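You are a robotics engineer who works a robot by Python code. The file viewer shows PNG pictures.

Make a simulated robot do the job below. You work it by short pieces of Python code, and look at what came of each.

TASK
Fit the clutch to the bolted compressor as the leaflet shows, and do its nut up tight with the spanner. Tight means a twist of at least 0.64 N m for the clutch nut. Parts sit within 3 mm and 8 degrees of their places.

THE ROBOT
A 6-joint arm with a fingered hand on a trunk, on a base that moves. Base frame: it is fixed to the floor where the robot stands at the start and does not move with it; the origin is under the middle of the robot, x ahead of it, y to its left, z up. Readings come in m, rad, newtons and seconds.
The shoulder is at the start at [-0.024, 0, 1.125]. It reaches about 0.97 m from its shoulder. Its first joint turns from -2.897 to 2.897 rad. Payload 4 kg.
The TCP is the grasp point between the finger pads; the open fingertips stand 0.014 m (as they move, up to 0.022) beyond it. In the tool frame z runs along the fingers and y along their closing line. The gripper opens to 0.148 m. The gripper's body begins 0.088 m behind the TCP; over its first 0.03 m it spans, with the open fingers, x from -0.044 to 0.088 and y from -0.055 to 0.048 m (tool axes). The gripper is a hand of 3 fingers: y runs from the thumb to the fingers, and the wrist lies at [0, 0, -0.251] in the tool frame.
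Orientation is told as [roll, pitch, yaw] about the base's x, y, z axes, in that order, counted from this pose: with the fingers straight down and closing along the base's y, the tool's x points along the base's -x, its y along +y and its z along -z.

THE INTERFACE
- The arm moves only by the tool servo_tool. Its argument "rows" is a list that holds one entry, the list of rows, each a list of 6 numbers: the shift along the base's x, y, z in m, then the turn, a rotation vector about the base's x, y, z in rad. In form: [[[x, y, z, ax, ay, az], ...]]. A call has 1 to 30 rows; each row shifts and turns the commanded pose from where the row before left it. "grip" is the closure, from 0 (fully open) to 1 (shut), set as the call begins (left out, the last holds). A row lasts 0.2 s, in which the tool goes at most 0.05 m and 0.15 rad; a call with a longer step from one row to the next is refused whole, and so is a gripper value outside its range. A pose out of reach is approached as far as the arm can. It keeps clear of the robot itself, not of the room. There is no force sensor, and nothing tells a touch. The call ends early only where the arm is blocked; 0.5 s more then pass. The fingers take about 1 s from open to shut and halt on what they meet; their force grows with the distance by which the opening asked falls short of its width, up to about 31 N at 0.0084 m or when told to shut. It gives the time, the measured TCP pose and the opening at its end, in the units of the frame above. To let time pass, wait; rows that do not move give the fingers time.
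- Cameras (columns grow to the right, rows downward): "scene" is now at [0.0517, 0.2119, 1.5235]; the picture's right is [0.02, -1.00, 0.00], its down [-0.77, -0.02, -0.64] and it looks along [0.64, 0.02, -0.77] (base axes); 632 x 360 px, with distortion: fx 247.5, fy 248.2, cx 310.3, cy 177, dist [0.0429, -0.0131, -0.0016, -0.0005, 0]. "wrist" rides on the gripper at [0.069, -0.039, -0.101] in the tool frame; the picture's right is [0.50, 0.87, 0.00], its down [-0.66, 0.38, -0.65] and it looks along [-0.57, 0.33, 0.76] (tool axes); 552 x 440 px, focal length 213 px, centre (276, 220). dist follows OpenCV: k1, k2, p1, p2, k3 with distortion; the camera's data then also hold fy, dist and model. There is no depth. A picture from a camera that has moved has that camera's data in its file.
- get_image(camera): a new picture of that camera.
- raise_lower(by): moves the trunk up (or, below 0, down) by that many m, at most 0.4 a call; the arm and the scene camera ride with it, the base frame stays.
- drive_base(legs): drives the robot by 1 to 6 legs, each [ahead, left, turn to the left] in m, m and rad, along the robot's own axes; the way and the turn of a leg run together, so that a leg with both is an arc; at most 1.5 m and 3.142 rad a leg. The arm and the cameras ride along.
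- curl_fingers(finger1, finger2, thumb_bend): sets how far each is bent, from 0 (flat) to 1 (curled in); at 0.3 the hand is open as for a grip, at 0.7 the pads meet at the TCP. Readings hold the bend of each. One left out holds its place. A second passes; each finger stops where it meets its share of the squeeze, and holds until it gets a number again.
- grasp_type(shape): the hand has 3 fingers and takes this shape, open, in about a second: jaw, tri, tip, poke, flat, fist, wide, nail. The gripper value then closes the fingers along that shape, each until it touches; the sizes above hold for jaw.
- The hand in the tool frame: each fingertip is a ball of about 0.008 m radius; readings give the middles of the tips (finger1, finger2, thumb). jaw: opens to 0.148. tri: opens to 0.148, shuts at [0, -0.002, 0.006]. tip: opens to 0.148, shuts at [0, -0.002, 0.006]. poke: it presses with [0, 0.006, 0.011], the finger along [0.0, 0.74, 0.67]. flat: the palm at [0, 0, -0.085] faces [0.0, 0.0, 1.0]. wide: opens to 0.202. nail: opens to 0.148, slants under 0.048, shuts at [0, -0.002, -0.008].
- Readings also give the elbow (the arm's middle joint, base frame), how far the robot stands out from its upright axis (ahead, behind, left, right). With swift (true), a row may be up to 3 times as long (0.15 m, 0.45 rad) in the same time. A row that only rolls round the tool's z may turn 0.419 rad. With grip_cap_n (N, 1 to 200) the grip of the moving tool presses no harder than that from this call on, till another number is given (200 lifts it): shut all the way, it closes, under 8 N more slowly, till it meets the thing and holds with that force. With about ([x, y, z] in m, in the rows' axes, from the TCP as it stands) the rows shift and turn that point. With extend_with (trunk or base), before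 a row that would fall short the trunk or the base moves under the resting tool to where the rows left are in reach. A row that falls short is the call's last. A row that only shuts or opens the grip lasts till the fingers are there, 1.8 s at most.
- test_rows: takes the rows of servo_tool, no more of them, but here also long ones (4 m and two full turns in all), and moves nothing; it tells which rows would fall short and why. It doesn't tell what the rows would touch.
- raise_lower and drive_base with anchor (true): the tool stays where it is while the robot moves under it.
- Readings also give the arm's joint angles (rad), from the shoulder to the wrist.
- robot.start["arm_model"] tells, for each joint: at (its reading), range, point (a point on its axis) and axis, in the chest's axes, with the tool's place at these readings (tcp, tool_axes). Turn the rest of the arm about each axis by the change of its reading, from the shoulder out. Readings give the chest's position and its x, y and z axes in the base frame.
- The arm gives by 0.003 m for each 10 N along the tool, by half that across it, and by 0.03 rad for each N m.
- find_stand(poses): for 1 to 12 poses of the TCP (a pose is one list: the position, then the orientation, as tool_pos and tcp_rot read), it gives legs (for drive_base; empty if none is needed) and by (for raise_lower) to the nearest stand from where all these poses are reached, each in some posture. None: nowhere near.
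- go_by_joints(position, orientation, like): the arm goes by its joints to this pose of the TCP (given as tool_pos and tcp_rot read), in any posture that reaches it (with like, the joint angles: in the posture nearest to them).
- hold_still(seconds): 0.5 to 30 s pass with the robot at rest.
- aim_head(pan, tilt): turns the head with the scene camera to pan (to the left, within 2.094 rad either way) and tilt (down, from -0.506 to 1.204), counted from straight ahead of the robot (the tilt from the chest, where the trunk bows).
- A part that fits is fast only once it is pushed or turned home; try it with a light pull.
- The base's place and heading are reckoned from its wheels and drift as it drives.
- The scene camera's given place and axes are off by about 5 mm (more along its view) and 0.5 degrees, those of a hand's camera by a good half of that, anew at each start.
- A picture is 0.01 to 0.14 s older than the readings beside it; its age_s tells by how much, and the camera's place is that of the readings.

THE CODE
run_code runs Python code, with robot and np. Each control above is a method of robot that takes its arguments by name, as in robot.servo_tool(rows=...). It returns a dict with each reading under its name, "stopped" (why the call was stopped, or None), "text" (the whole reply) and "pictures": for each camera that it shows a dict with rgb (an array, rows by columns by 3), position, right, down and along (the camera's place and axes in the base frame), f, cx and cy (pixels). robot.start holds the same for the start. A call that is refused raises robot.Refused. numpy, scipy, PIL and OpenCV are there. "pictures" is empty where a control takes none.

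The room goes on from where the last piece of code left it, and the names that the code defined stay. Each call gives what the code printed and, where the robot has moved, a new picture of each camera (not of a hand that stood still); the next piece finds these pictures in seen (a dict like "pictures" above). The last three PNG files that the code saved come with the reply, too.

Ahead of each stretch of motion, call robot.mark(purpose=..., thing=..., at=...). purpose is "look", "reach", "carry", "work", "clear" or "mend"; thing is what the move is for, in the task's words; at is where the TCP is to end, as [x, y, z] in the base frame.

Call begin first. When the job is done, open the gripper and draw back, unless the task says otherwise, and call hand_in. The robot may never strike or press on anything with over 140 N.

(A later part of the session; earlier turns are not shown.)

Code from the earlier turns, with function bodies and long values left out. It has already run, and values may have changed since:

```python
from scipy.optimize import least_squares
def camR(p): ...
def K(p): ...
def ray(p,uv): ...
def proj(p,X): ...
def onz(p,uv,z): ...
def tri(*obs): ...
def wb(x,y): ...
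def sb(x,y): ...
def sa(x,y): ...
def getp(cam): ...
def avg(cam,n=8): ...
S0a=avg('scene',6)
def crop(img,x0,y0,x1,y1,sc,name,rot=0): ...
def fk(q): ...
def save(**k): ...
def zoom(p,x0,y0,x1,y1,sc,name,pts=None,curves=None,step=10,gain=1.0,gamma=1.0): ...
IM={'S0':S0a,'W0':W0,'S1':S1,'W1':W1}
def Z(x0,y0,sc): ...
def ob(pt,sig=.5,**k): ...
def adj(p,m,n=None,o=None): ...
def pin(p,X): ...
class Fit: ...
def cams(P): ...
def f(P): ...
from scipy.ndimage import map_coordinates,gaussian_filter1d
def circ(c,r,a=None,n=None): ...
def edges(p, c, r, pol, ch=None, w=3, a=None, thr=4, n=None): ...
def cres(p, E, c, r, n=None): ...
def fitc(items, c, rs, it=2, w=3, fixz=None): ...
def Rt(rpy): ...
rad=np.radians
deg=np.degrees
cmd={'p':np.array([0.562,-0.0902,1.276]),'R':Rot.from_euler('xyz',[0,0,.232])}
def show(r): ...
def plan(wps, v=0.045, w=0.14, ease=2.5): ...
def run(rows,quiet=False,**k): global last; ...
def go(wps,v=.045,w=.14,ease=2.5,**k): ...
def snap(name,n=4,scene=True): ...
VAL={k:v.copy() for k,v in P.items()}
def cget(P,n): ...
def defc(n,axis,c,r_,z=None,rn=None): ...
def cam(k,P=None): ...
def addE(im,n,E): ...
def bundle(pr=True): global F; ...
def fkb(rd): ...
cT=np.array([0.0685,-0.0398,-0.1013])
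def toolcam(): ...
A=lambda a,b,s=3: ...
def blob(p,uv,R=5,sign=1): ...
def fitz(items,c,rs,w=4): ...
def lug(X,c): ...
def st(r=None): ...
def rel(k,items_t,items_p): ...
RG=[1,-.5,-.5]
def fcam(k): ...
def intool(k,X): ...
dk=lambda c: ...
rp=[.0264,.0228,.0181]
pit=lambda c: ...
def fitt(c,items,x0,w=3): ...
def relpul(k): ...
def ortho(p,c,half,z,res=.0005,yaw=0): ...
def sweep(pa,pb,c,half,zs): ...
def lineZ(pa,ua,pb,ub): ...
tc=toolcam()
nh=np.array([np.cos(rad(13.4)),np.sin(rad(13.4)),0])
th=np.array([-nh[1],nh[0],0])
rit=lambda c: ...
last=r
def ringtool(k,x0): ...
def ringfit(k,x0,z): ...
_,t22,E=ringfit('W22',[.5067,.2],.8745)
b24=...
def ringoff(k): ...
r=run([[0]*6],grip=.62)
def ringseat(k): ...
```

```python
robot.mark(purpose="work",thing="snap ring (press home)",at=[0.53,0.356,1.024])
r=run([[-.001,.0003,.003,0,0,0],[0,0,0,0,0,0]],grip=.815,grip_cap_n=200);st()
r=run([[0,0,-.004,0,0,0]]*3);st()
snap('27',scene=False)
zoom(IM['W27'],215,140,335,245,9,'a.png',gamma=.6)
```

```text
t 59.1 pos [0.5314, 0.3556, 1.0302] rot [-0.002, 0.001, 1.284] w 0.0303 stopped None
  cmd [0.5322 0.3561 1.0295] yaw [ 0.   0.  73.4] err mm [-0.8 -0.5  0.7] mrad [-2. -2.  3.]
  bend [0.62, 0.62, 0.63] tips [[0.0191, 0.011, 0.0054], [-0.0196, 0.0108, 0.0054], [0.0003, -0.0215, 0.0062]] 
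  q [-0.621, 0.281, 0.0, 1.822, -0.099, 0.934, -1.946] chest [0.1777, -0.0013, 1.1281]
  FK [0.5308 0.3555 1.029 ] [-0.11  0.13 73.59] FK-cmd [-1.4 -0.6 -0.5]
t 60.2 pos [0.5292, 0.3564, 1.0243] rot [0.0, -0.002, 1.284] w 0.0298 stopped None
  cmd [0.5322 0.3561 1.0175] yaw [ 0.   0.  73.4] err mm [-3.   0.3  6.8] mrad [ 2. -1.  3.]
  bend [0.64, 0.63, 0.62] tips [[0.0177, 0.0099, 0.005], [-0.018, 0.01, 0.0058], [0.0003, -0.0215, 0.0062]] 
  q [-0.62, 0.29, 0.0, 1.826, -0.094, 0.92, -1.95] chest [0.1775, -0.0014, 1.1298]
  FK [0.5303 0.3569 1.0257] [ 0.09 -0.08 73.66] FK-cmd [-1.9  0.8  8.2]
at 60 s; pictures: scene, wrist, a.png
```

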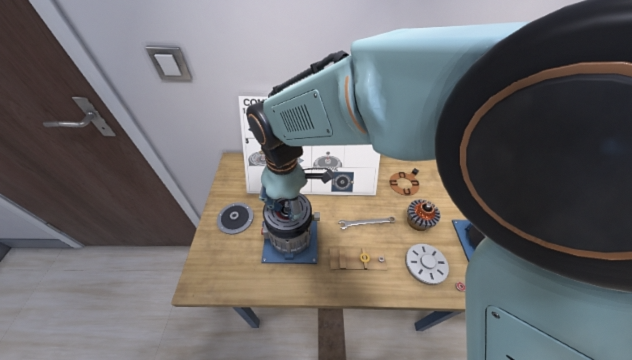

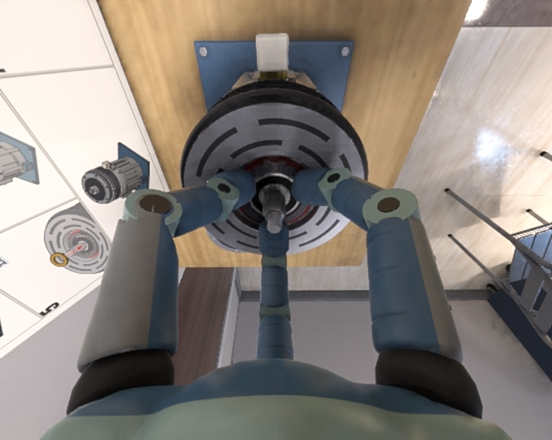

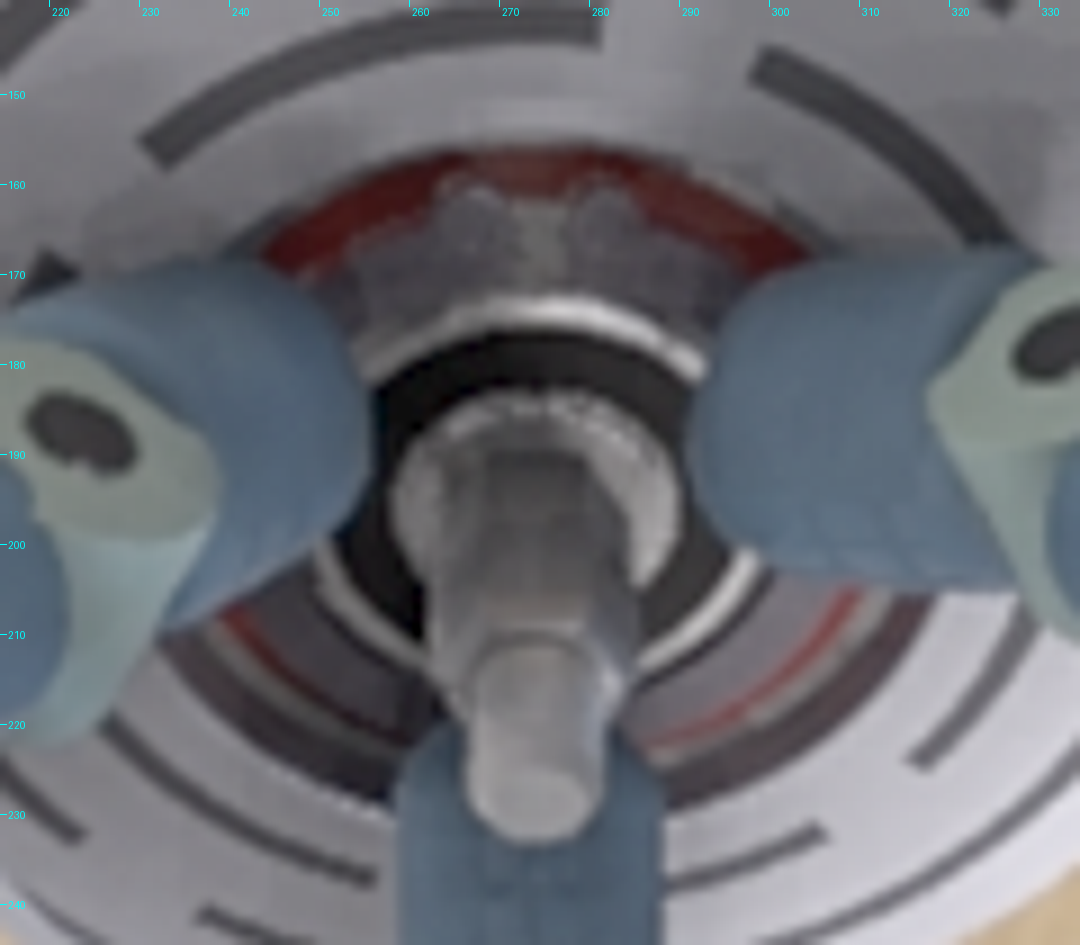

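```python
robot.mark(purpose="reach",thing="shim",at=[0.5194,0.1422,0.877])
r=go([([0.532,0.356,1.05],None),([0.530,0.325,1.078],None),([0.524,0.21,1.055],None),([0.5214,0.148,0.97],None),([0.5214,0.1422,0.892],None)],v=.042,ease=2.5,grip=.76);st()
snap('28',scene=False);c=fcam('W28')
YB=[-1,-.5,1]
sit=lambda c,a=None:[(c,0,1,YB,a),(c,1,-1,YB,a)]
xs,Es=fitc(sit(c),[.5187,.1451,.8735],[.0123,.0071],3,w=4,fixz=.8735);print(intool('W28',xs[:3]))
zoom(IM['W28'],205,80,345,250,7,'a.png',curves=Es,gamma=.8)
```

```text
t 63.3 pos [0.5199, 0.1409, 0.8927] rot [-0.001, 0.002, 1.284] w 0.037 stopped None
  cmd [0.5214 0.1422 0.892 ] yaw [ 0.   0.  73.4] err mm [-1.5 -1.3  0.7] mrad [-2. -0.  3.]
  bend [0.6, 0.6, 0.6] tips [[0.022, 0.013, 0.0066], [-0.0223, 0.0127, 0.006], [-0.0007, -0.0259, 0.0055]] 
  q [-0.182, 0.279, 0.0, 2.372, -0.075, 0.363, -2.374] chest [0.1784, -0.0011, 1.1294]
  FK [0.5199 0.1418 0.893 ] [-0.02  0.19 73.76] FK-cmd [-1.5 -0.4  1. ]
fit [0.519  0.1461 0.8735 0.0127 0.007 ] n [79, 90] med 0.203
[-0.0039  0.0021  0.0195]
at 63 s; pictures: scene, wrist, a.png
```

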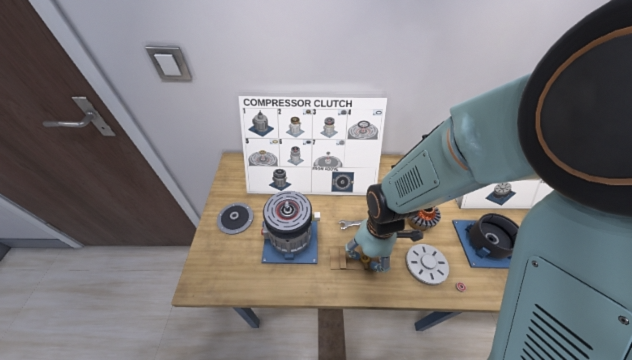

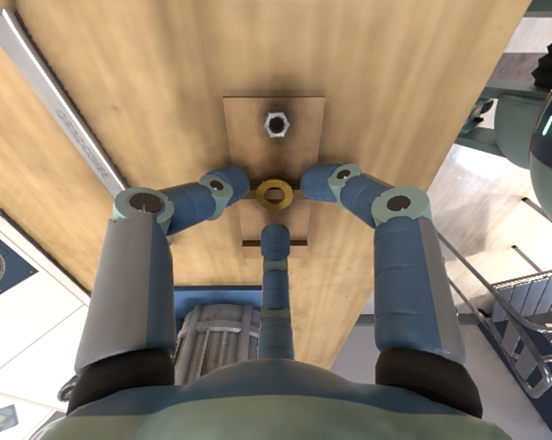

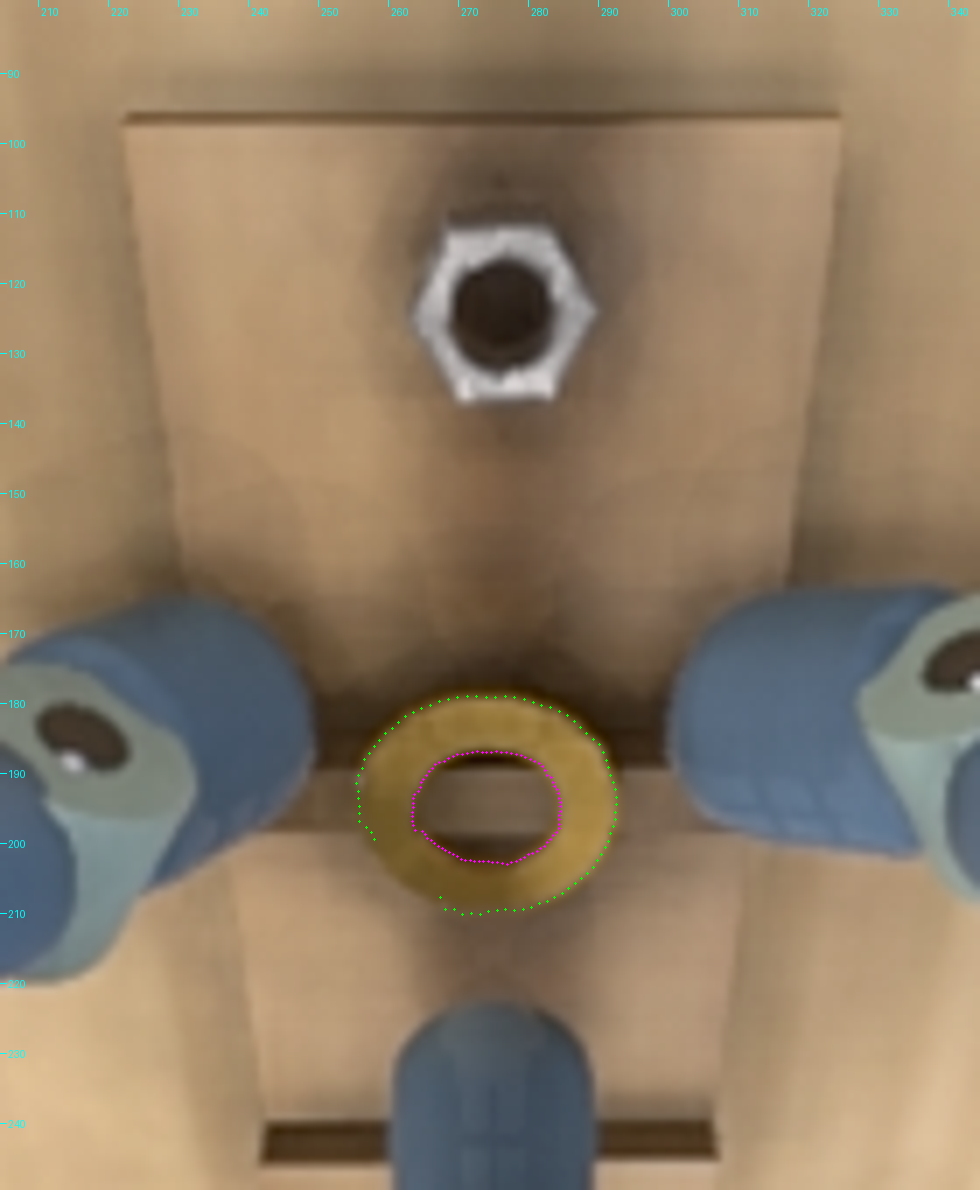

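```python
p=cmd['p'].copy()
r=go([([p[0],p[1],.8755],None)],v=.006,ease=1.5,quiet=True);st();print(r['fingertips'],r['chest position'])
snap('29',scene=False);c=fcam('W29')
xs,Es=fitc(sit(c),[.5192,.1452,.8745],[.0125,.007],3,w=4,fixz=.8745);print(intool('W29',xs[:3]))
zoom(IM['W29'],205,100,345,250,7,'a.png',curves=Es,gamma=.7)
```

```text
FK [0.52   0.1422 0.8787] [-0.18  0.06 73.67] FK-cmd [-1.4  0.   3.2]
[[0.0221, 0.0133, 0.0045], [-0.0217, 0.0133, 0.0057], [0.0004, -0.0247, 0.0059]] [0.1779, -0.0013, 1.1295]
fit [0.5196 0.1463 0.8745 0.0127 0.0071] n [84, 90] med 0.195
[-0.0038  0.0015  0.0042]
at 64 s; pictures: scene, wrist, a.png
```

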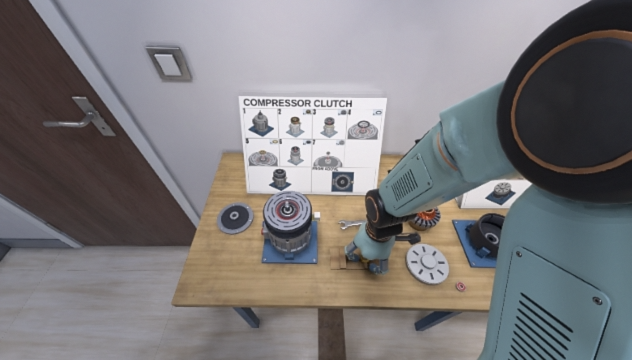

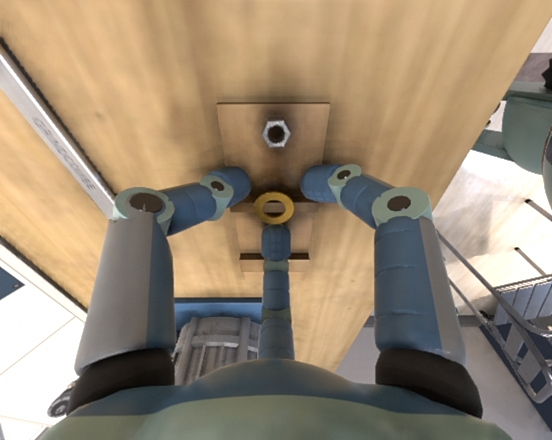

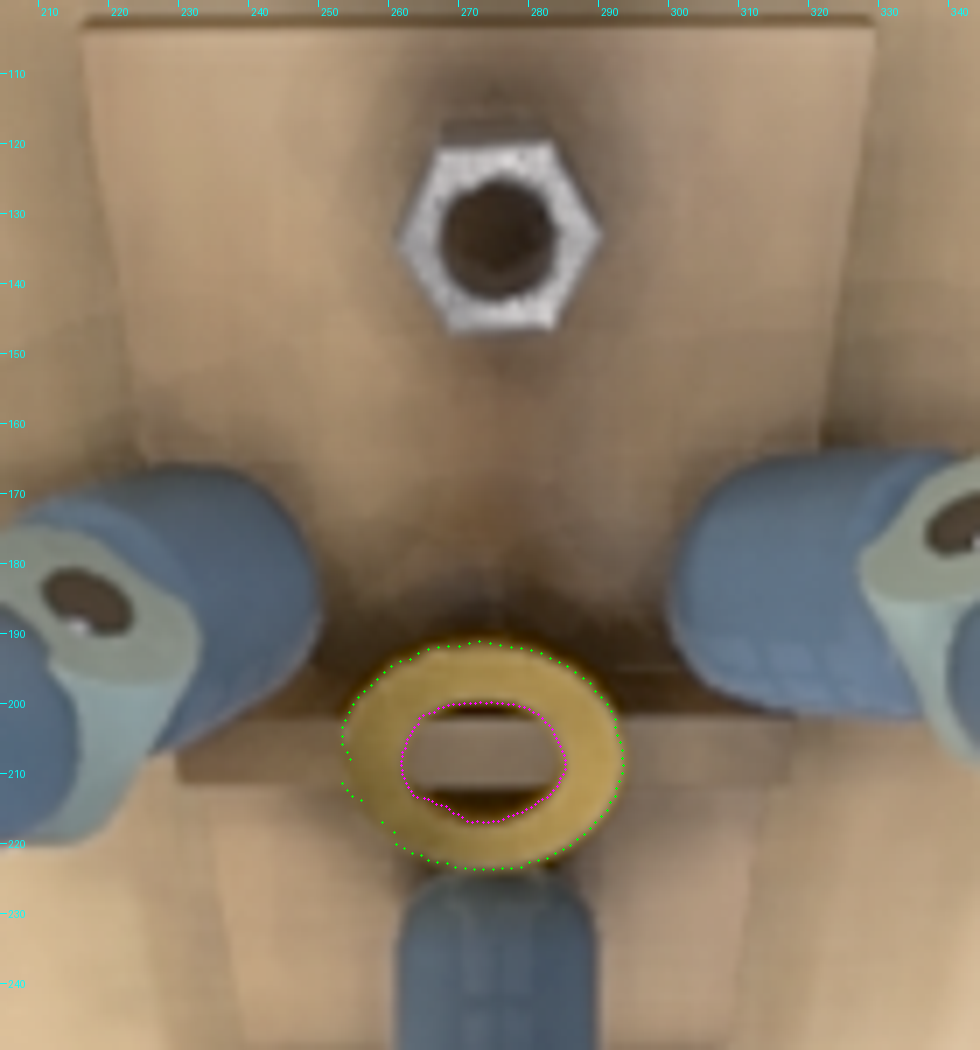

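```python
r=run([[0]*6],grip=1.0,grip_cap_n=7);st()
snap('30',scene=False);c=fcam('W30')
xs30,Es=fitc(sit(c)[1:]+[(c,0,1,YB,np.r_[A(250,320),A(20,85),A(120,190)])],[.5203,.143,.8755],[.0125,.007],3,w=5,fixz=.8755);print(intool('W30',xs30[:3]))
zoom(IM['W30'],235,160,315,240,12,'a.png',gamma=.7,curves=Es)
```

```text
t 65.2 pos [0.5203, 0.1421, 0.8761] rot [-0.003, 0.002, 1.283] w 0.0318 stopped None
  cmd [0.5214 0.1422 0.8755] yaw [ 0.   0.  73.4] err mm [-1.1 -0.1  0.6] mrad [-3. -2.  2.]
  bend [0.66, 0.66, 0.62] tips [[0.016, 0.0091, 0.0028], [-0.0162, 0.0093, 0.0032], [0.0003, -0.0191, 0.0045]] 
  q [-0.182, 0.326, 0.0, 2.374, -0.094, 0.309, -2.353] chest [0.1783, -0.0012, 1.1294]
  FK [0.521  0.1421 0.8768] [-0.33  0.07 73.66] FK-cmd [-0.4 -0.1  1.3]
fit [0.5219 0.1415 0.8755 0.0125 0.0071] n [90, 64] med 0.122
[ 0.0003 -0.0011  0.0013]
at 65 s; pictures: scene, wrist, a.png
```

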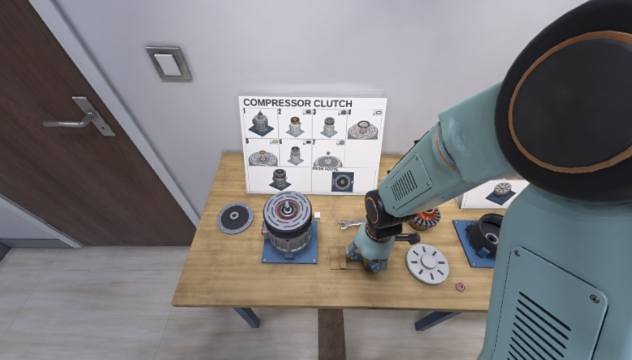

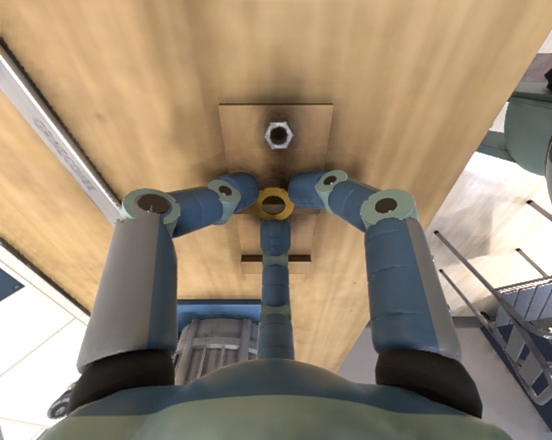

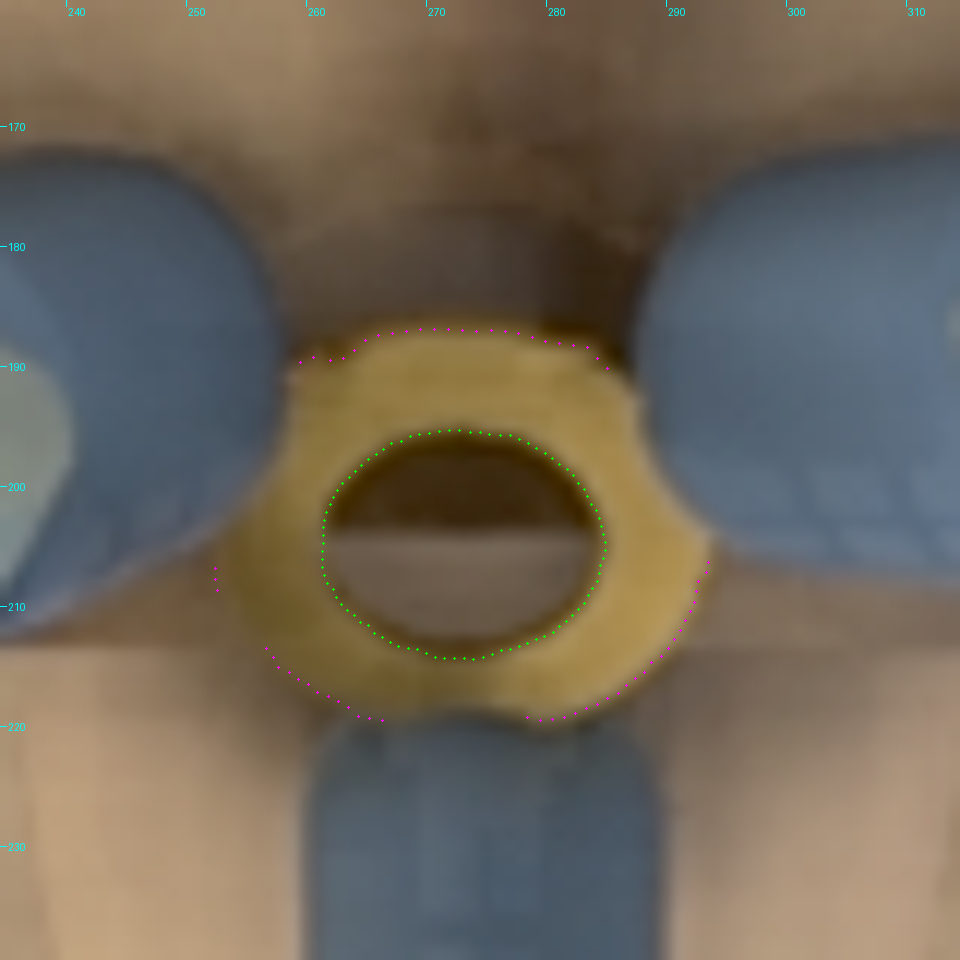

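```python
robot.mark(purpose="carry",thing="shim",at=[0.53,0.357,1.027])
r=run([[0,0,.004,0,0,0],[0,0,.005,0,0,0],[0,0,.007,0,0,0]]);p=st()
snap('31',scene=False);c=fcam('W31')
shim_it=lambda c:sit(c)[1:]+[(c,0,1,YB,np.r_[A(250,320),A(20,85),A(120,190)])]
t30=intool('W30',xs30[:3]);pp,e=fkb(last)
xs31,Es=fitz(shim_it(c),pp+Rt(e)@t30,[.0125,.0071],w=4);print(intool('W31',xs31[:3]))
zoom(IM['W31'],235,160,315,240,12,'a.png',gamma=.7,curves=Es)
```

```text
t 66.3 pos [0.5201, 0.1422, 0.8906] rot [0.0, 0.004, 1.283] w 0.0206 stopped None
  cmd [0.5214 0.1422 0.8915] yaw [ 0.   0.  73.4] err mm [-1.3  0.  -0.9] mrad [-4.  1.  2.]
  bend [0.68, 0.67, 0.65] tips [[0.0114, 0.0071, 0.0038], [-0.0131, 0.007, 0.0041], [0.0003, -0.0151, 0.0052]] 
  q [-0.183, 0.284, 0.0, 2.372, -0.077, 0.356, -2.37] chest [0.1785, -0.001, 1.1294]
  FK [0.5204 0.1424 0.8913] [-0.11  0.12 73.7 ] FK-cmd [-1.   0.2 -0.2]
fitz [0.5225 0.1402 0.8916] [14, 19] 0.399
[ 0.0016 -0.0027 -0.0003]
at 66 s; pictures: scene, wrist, a.png
```

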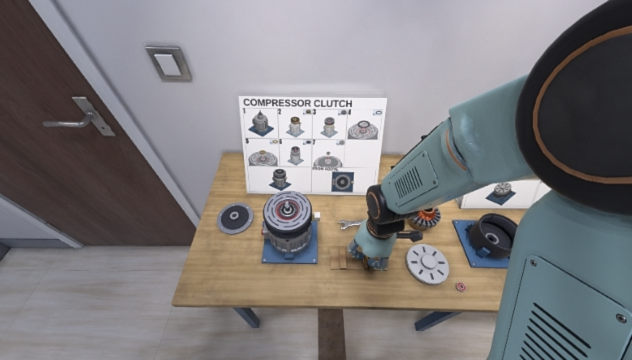

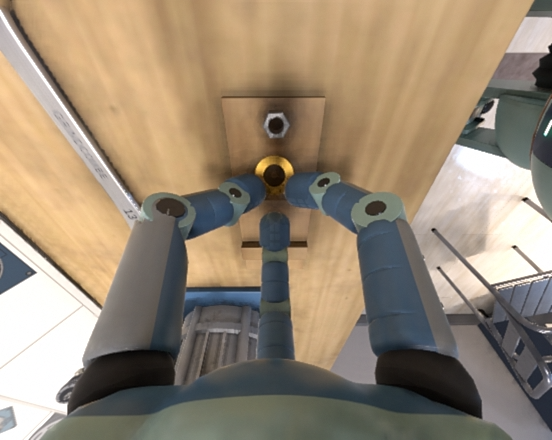

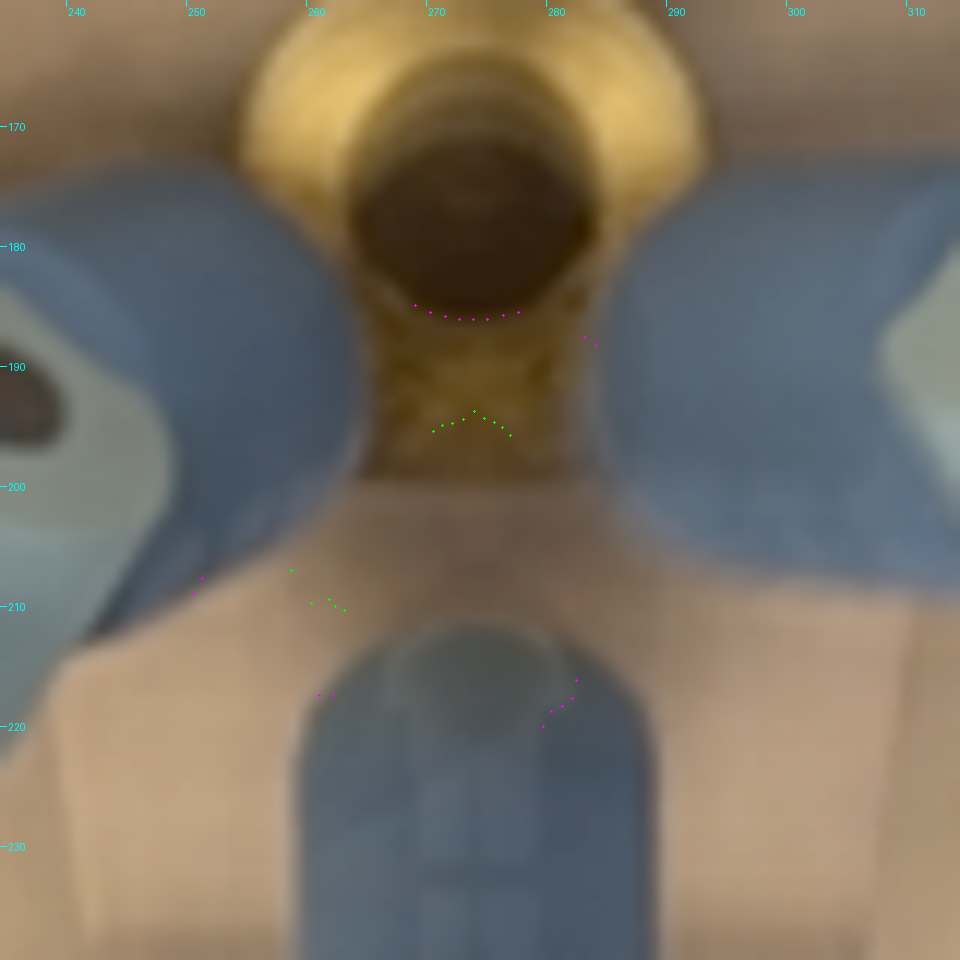

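```python
snap('32',scene=False,n=6);c=fcam('W32')
def fitn(c,items,x0,w=3,it=3,prior=None):
    x=np.array(x0,float)
    for i in range(it):
        Es=[edges(c,x[:3],r_,pol,ch,w if i==0 else 1.5,a,n=x[3:]) for r_,pol,ch,a in items]
        o=least_squares(lambda x:np.concatenate([cres(c,E,x[:3],t[0],x[3:]) for t,E in zip(items,Es) if len(E)]+([prior(x)] if prior else [])),x,x_scale=[1e-3]*3+[.03]*2,loss='cauchy',f_scale=.3);x=o.x
    print('fitn',x,'tilt deg',deg(np.linalg.norm(x[3:])).round(1),[len(E) for E in Es],np.median(abs(o.fun)).round(3));return x,Es
X0=onz(c,(274,174.5),.8715);n0=nh[:2]*rad(18)
xt,Es=fitn(c,[(.0125,-1,[1,1,0],A(195,372)),(.0070,1,[1,1,0],None)],[*X0,*n0])
for k in('W28','W29'):
    cc=fcam(k);q=Z(205,80,7) if k=='W28' else Z(205,100,7)
    uv=[q(490,768),q(490,832),q(490,124)] if k=='W28' else [q(480,716),q(480,788),q(480,27)]
    print(k,'rib near, far, board end (t)',[(onz(cc,u,z)@th).round(4) for u,z in zip(uv,(.8738,.8738,.8674))])
print('shim t,n',xt[:3]@th,xt[:3]@nh)
zoom(IM['W32'],235,140,315,230,12,'a.png',gamma=.6,curves=Es+[pin(c,circ(xt[:3],.0125,A(0,360,8),xt[3:]))])
zoom(S0a,500,60,632,220,7,'b.png',gamma=.6)
```

```text
fitn [0.5232 0.1323 0.871  0.6202 0.2017] tilt deg 37.4 [59, 82] 0.106
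W28 rib near, far, board end (t) [np.float64(0.0169), np.float64(0.0243), np.float64(-0.036)]
W29 rib near, far, board end (t) [np.float64(0.0172), np.float64(0.0253), np.float64(-0.0358)]
shim t,n 0.0073940794681081065 0.5396334622294084
at 67 s; pictures: a.png, b.png
```

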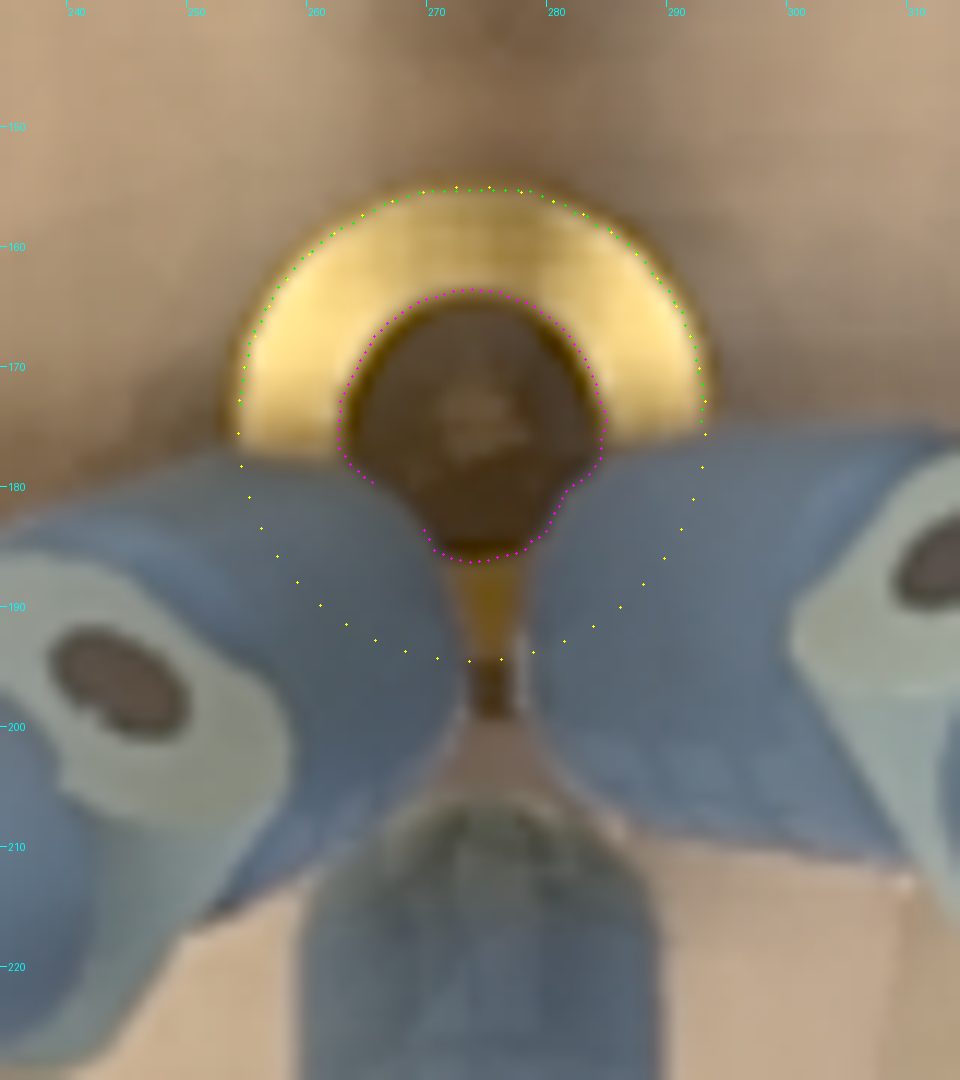

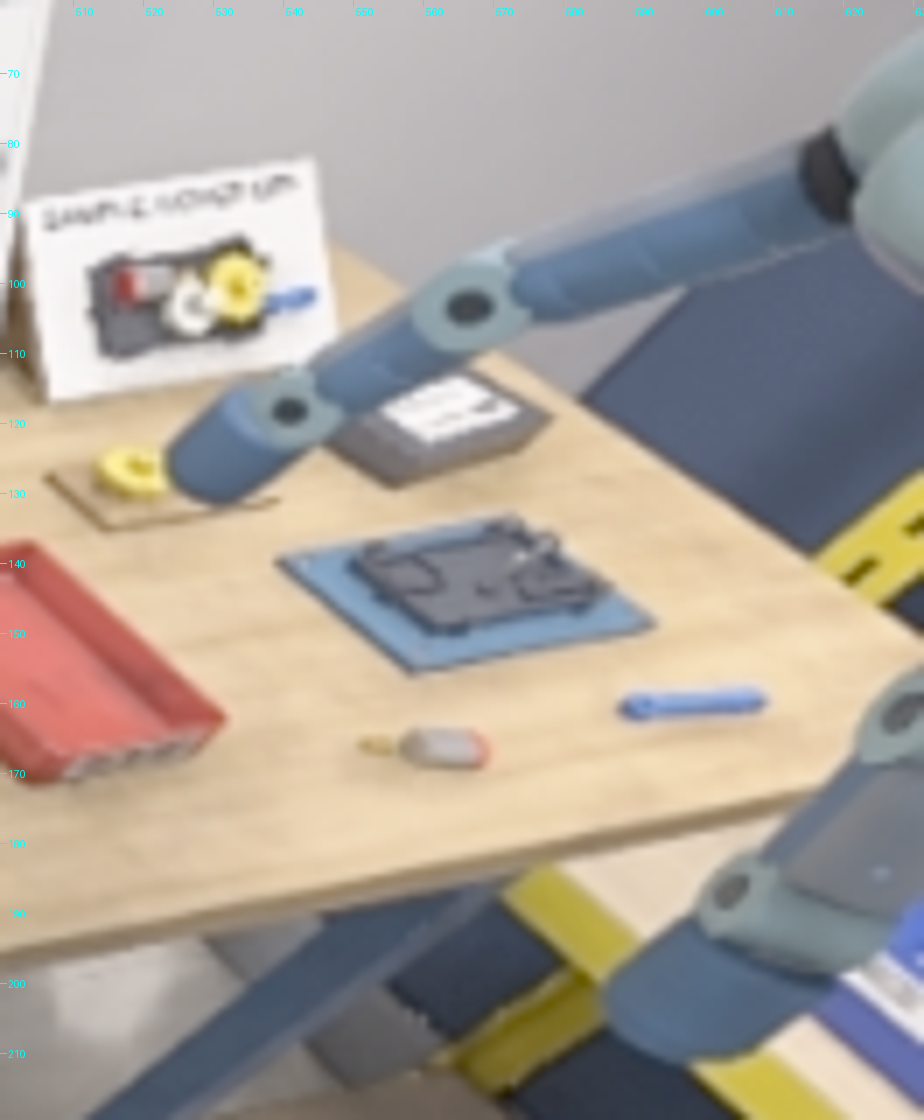

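```python
robot.mark(purpose="mend",thing="shim (leaning on its rib)",at=[0.5233,0.1325,0.868])
tgt=nh*.5396+th*.008
r=run([[float(tgt[0]+.001-cmd['p'][0])/2,float(tgt[1]-cmd['p'][1])/2,.006,0,0,0]]*2,quiet=True,grip_cap_n=200)
r=robot.grasp_type(shape="nail");last=r
r=run([[0]*6],grip=.73);st()
r=go([([cmd['p'][0],cmd['p'][1],.882],None)],v=.01,ease=1.5);st()
snap('33',scene=True,n=6);c=fcam('W33')
zoom(IM['W33'],195,110,355,280,7,'a.png',gamma=.6,pts=pin(tc,np.array(last['fingertips'])))
```

```text
t 71.4 pos [0.5221, 0.133, 0.9011] rot [0.0, 0.002, 1.283] w 0.0384 stopped None
  cmd [0.5241 0.1328 0.9035] yaw [ 0.   0.  73.4] err mm [-2.   0.2 -2.4] mrad [-2.  1.  2.]
  bend [0.66, 0.66, 0.52] tips [[0.0227, 0.0127, -0.0094], [-0.0219, 0.0115, -0.0083], [0.0002, -0.0288, -0.0095]] 
  q [-0.155, 0.248, 0.0, 2.375, -0.061, 0.389, -2.414] chest [0.1784, -0.0011, 1.1294]
  FK [0.5223 0.1327 0.9029] [-0.07  0.15 73.73] FK-cmd [-1.8 -0.1 -0.6]
t 72.5 pos [0.5225, 0.1329, 0.8819] rot [0.0, 0.004, 1.287] w 0.0397 stopped None
  cmd [0.5241 0.1328 0.882 ] yaw [ 0.   0.  73.4] err mm [-1.6  0.1 -0.1] mrad [-4.  1.  6.]
  bend [0.64, 0.64, 0.52] tips [[0.0239, 0.0141, -0.0074], [-0.0237, 0.0148, -0.0081], [0.0002, -0.0288, -0.0095]] 
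  q [-0.154, 0.309, 0.0, 2.377, -0.072, 0.328, -2.403] chest [0.1784, -0.0011, 1.1294]
  FK [0.5222 0.1327 0.8818] [ 0.02  0.23 73.71] FK-cmd [-1.8 -0.1 -0.2]
at 73 s; pictures: scene, wrist, a.png
```

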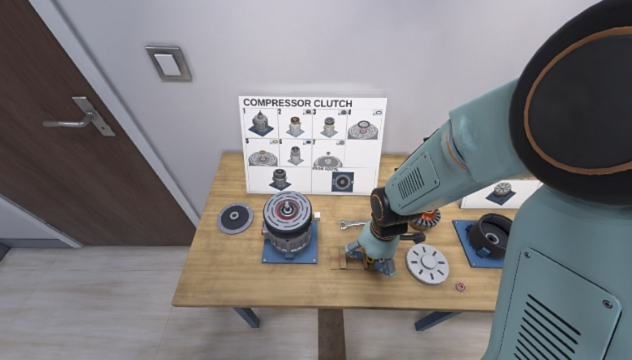

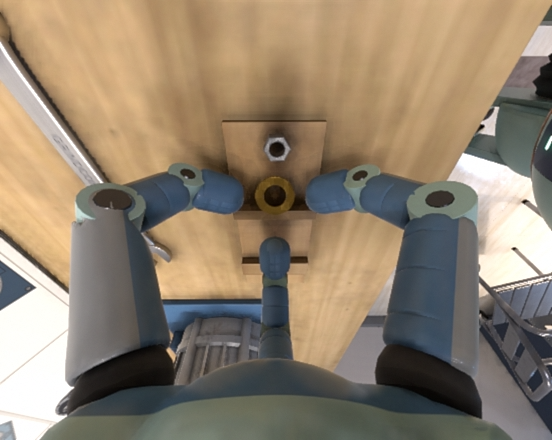

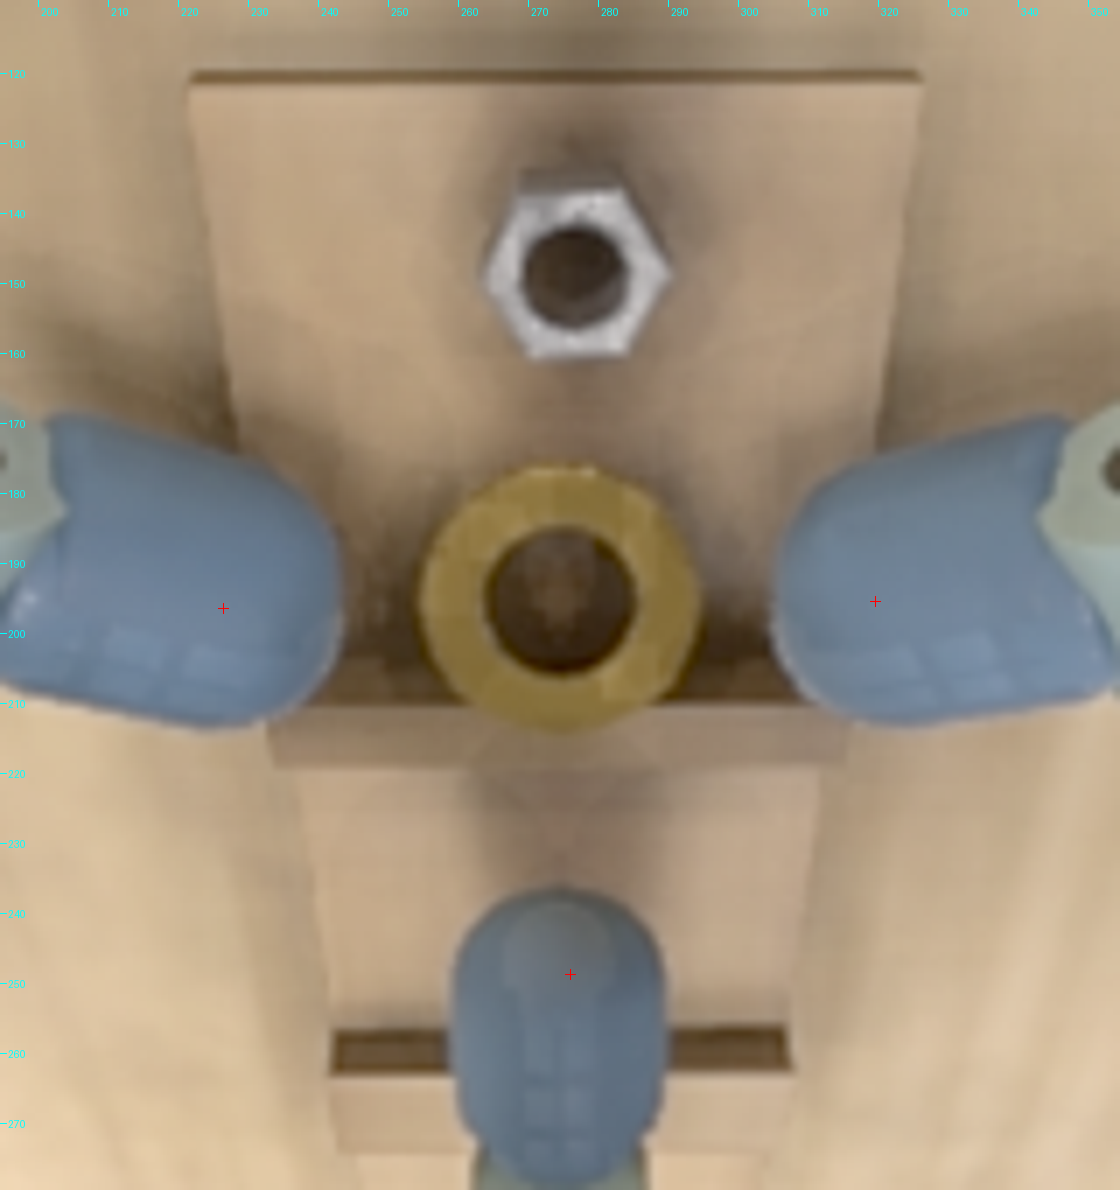

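```python
def nutv(k):
    I=IM[k]['rgbf'].mean(2);c=fcam(k)
    x,E=fitz([(c,0,1,None,None)],NUT,[.0039],w=3);return x
c=fcam('W33');NUT=onz(c,(276.5,149),.8735);x,E=fitc([(c,0,1,None,None)],NUT,[.004],fixz=.8735);NUT=x[:3]
r=run([[0,0,-.005,0,0,0],[0,0,-.004,0,0,0],[0,0,-.002,0,0,0]],quiet=True);p=st();print(r['fingertips'],r['width'])
for i in range(4):
    if p[2]-cmd['p'][2]>.0013:break
    r=run([[0,0,-.002,0,0,0]],quiet=True);p=st();print(r['fingertips'],r['width'])
snap('34',scene=False,n=6)
zoom(IM['W34'],195,130,355,290,7,'a.png',gamma=.6,pts=pin(tc,np.array(last['fingertips'])))
```

```text
fit [0.5285 0.1009 0.8735 0.0042] n [90] med 0.105
  FK [0.522 0.133 0.871] [-0.06  0.14 73.68] FK-cmd [-2.   0.2  0. ]
[[0.0239, 0.0141, -0.0074], [-0.0237, 0.0148, -0.0081], [0.0002, -0.0288, -0.0095]] 0.0397
  FK [0.5221 0.1332 0.8686] [-0.05  0.13 73.63] FK-cmd [-2.   0.4 -0.4]
[[0.0239, 0.0141, -0.0074], [-0.0237, 0.0148, -0.0081], [0.0002, -0.0288, -0.0095]] 0.0397
  FK [0.5218 0.1331 0.8666] [-0.02  0.17 73.75] FK-cmd [-2.3  0.3 -0.4]
[[0.0239, 0.0141, -0.0074], [-0.0237, 0.0148, -0.0081], [0.0002, -0.0288, -0.0095]] 0.0397
  FK [0.522  0.1324 0.8642] [-0.02  0.18 73.64] FK-cmd [-2.1 -0.4 -0.8]
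[[0.0239, 0.0141, -0.0074], [-0.0237, 0.0148, -0.0081], [0.0002, -0.0288, -0.0095]] 0.0397
  FK [0.5226 0.1327 0.8635] [-0.07  0.13 73.64] FK-cmd [-1.4 -0.1  0.5]
[[0.0239, 0.0141, -0.0074], [-0.0237, 0.0148, -0.0081], [0.0002, -0.0288, -0.0095]] 0.0397
at 75 s; pictures: scene, wrist, a.png
```

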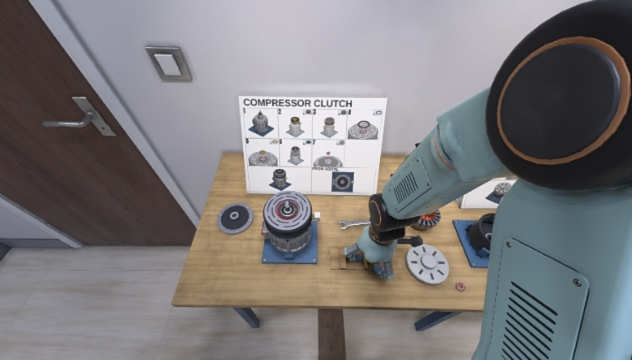

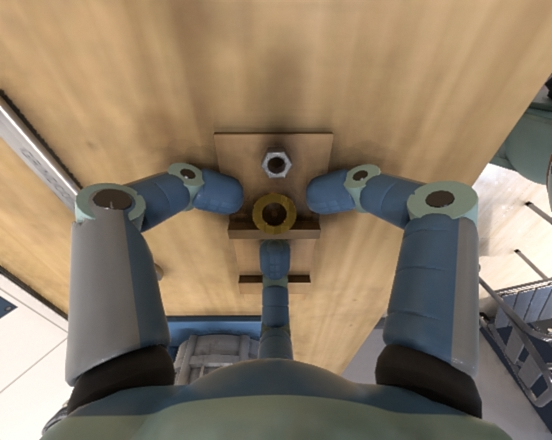

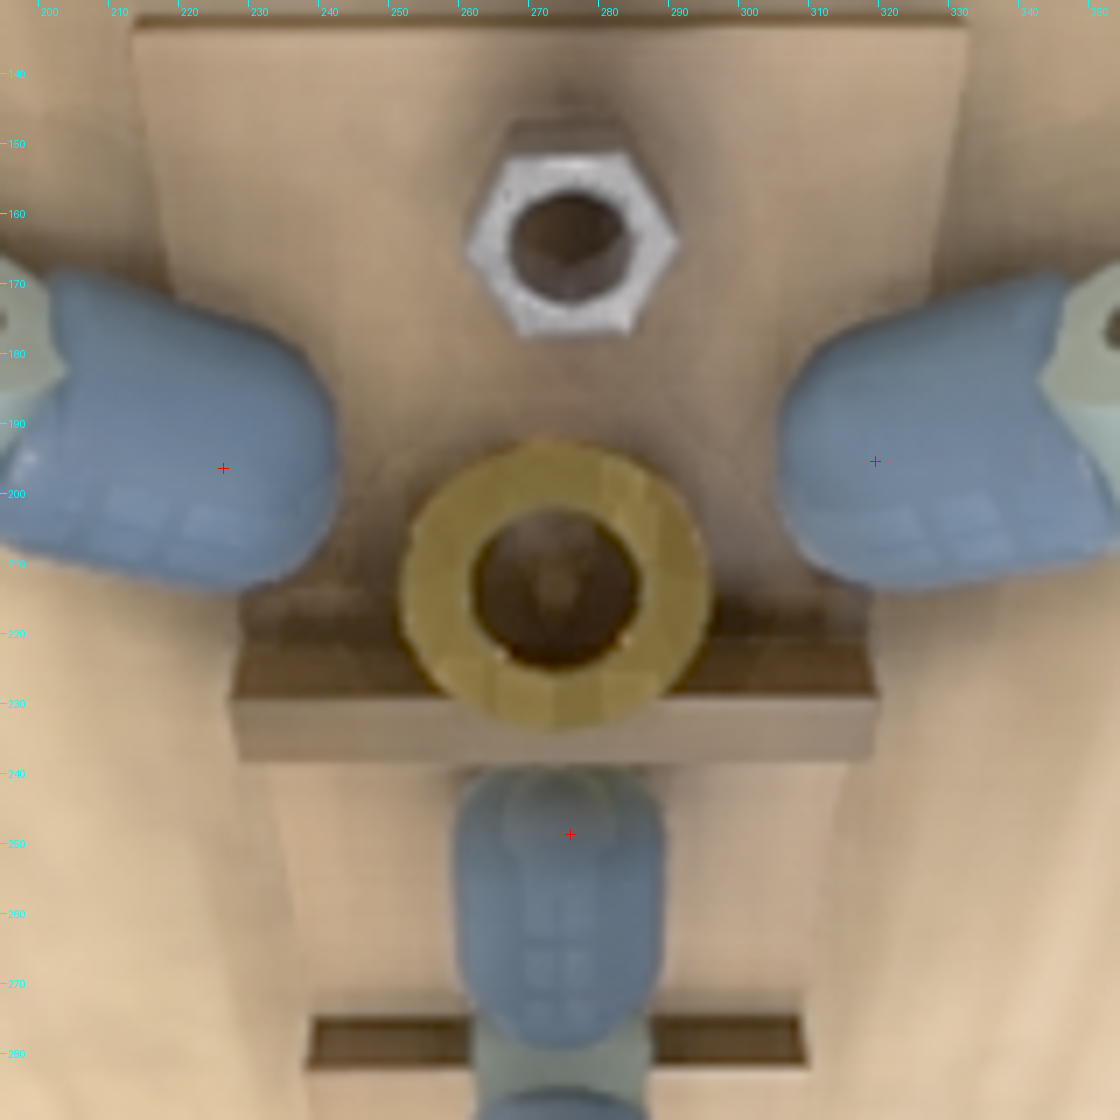

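```python
def linefit(p,P0,P1,pol,ch=None,w=3,n=25,thr=1.5):
    img=p['rgbf'];I=img@np.array(ch if ch is not None else[1/3]*3);P0=np.array(P0,float);P1=np.array(P1,float)
    t=(P1-P0)/np.linalg.norm(P1-P0);N=np.array([-t[1],t[0]]);s=np.arange(-w-1,w+1.01,.1);out=[]
    for a in np.linspace(0,1,n):
        Q=P0+a*(P1-P0)+s[:,None]*N
        v=map_coordinates(I,[Q[:,1],Q[:,0]],order=1);g=gaussian_filter1d(v,5,order=1,mode='nearest')*10;g=g*pol if pol else abs(g)
        k=10+np.argmax(g[10:-10])
        if g[k]>thr and 10<k<len(s)-11:out.append(Q[k])
    return np.array(out).reshape(-1,2)
def tl(k,uv0,uv1,pol,z,ax,ch=None):
    c=fcam(k);E=linefit(IM[k],uv0,uv1,pol,ch,w=2);return np.median([onz(c,e,z)@ax for e in E])
zb=.8665
D={'W28':dict(end=((230,97.2),(315,96.7)),L=((223,102),(228,150)),R=((324,102),(319,150)),far=((243,240),(258,240))),
   'W29':dict(end=((225,103.3),(320,103.3)),L=((217,108),(222,150)),R=((329,108),(324,150))),
   'W33':dict(end=((230,121.2),(315,121.2)),L=((222,126),(226,160)),R=((326,126),(322,160))),
   'W34':dict(end=((222,133),(325,133)),L=((214,138),(217,162)),R=((332,138),(329,162)))}
for k,d in D.items():
    a=tl(k,*d['L'],0,zb,nh,[1,0,-.6]);b=tl(k,*d['R'],0,zb,nh,[1,0,-.6]);e=tl(k,*d['end'],1,zb,th)
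    h=fcam(k)['position'][2]-zb
    print(k,'FKz',fkb(IM[k]['rd'])[0][2].round(4),'width',round(a-b,5),'end t',round(e,4),'board z if 54.5mm',round(zb+h-h*.0545/(a-b),4))
    for nm,ang,zz in():pass
# height from two far-apart edges of known spacing
for k,v1,v2 in(('W28',97.2,239.6),('W29',103.3,None),('W33',121.2,256.2),('W34',133,274.5)):
    if v2 is None:
        v2=np.argmax(-np.diff(IM[k]['rgbf'][240:265,243:256].mean((1,2))))+240.5
    c=fcam(k);a=tl(k,(240,v1),(310,v1),1,zb,th);b=tl(k,(244,v2),(256,v2),-1,zb,th);h=c['position'][2]-zb
    print(k,round(b-a,4),'board z if 109.5mm',round(zb+h-h*.1095/(b-a),4),'FKz',fkb(IM[k]['rd'])[0][2].round(4))
```

```text
W28 FKz 0.893 width 0.05496 end t -0.0357 board z if 54.5mm 0.8676
W29 FKz 0.8787 width 0.05494 end t -0.0355 board z if 54.5mm 0.8674
W33 FKz 0.8818 width 0.05478 end t -0.0362 board z if 54.5mm 0.8671
W34 FKz 0.8635 width 0.05476 end t -0.0364 board z if 54.5mm 0.867
W28 0.1084 board z if 109.5mm 0.8651 FKz 0.893
W29 0.1089 board z if 109.5mm 0.8659 FKz 0.8787
W33 0.1083 board z if 109.5mm 0.8652 FKz 0.8818
W34 0.1083 board z if 109.5mm 0.8654 FKz 0.8635
at 75 s; pictures: none, as the robot has not moved
```

```python
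res={}
for k in('W33','W34'):
    c=fcam(k);uv=(274.5,195.3) if k=='W33' else (273.8,213)
    X0=onz(c,uv,.8712)
    x,Es=fitn(c,[(.0124,1,YB,None),(.0071,-1,[-1,-1,0],None)],[*X0,*n0],prior=lambda x:[(x[2]-.8712)/.0005])
    print('t,n',x[:3]@th,x[:3]@nh,'tilt about n,t',deg(x[3:]@nh[:2]),deg(x[3:]@th[:2]));res[k]=x
c=fcam('W34');print('rib',[(onz(c,u,.8734)@th).round(4) for u in((240,229.2),(240,238.2))], 'hand t,n',fkb(last)[0]@th,fkb(last)[0]@nh)
for nm,uv,ang,off in[('f1 j1',(435,199),30,.011),('f1 j2',(361.5,175.5),30,.009)]:
    e=np.array([np.cos(rad(ang)),np.sin(rad(ang)),0]);n=np.array([-e[1],e[0],0]);n*=np.sign(n@cT)
    o,v=ray(tc,uv);X=o+v*(off-n@o)/(n@v);print(nm,X@e,X[2])
zoom(IM['W34'],235,180,315,250,12,'a.png',gamma=.6,curves=Es)
```

```text
fitn [0.5223 0.1315 0.8712 0.2791 0.0384] tilt deg 16.1 [87, 90] 0.198
t,n 0.006899634606961538 0.5385907981148187 tilt about n,t 16.066366202127412 -1.5667590568184109
fitn [0.5232 0.131  0.8722 0.3001 0.0582] tilt deg 17.5 [86, 90] 0.198
t,n 0.006135428551353368 0.5393415576059006 tilt about n,t 17.499866149650998 -0.742575721985608
rib [np.float64(0.0166), np.float64(0.0242)] hand t,n 0.008001664111993146 0.539143136864687
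f1 j1 0.06263157042122035 -0.04910267609080235
f1 j2 0.04896877617720002 -0.019481779613338773
at 75 s; pictures: a.png
```

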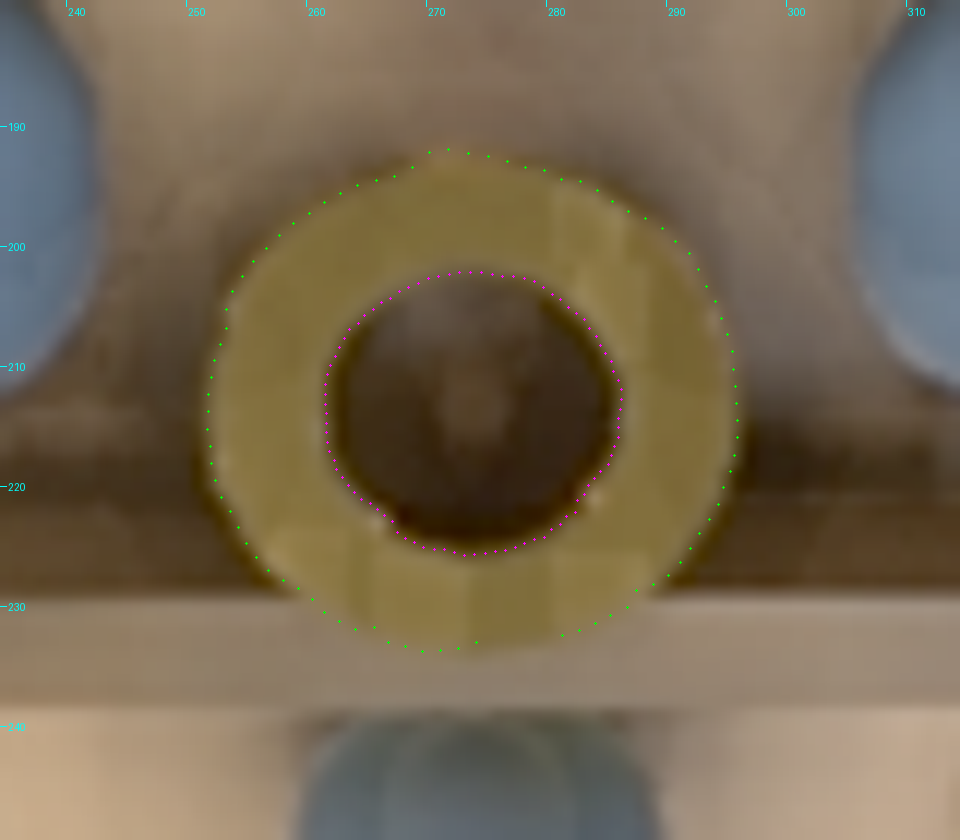

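```python
d=th*.0095
r=run([[d[0]*.3,d[1]*.3,.002,0,0,0],[d[0]*.5,d[1]*.5,0,0,0,0],[d[0]*.2,d[1]*.2,-.0015,0,0,0],[0,0,-.0015,0,0,0]],quiet=True);p=st();print(r['fingertips'],r['width'],p@th,p@nh)
snap('35',scene=False,n=6)
c=fcam('W35');print('rib',[(onz(c,u,.8734)@th).round(4) for u in((240,np.argmax(np.diff(IM['W35']['rgbf'][205:225,236:248].mean((1,2))))+205.5),)])
zoom(IM['W35'],195,130,355,290,7,'a.png',gamma=.6,pts=pin(tc,np.array(last['fingertips'])))
```

```text
FK [0.5213 0.1428 0.864 ] [-0.13  0.02 73.6 ] FK-cmd [-0.6  0.7  2. ]
[[0.0239, 0.0141, -0.0074], [-0.0237, 0.0148, -0.0081], [0.0002, -0.0288, -0.0095]] 0.0401 0.018074605001116406 0.5401579572448534
rib [np.float64(0.0173)]
at 77 s; pictures: scene, wrist, a.png
```

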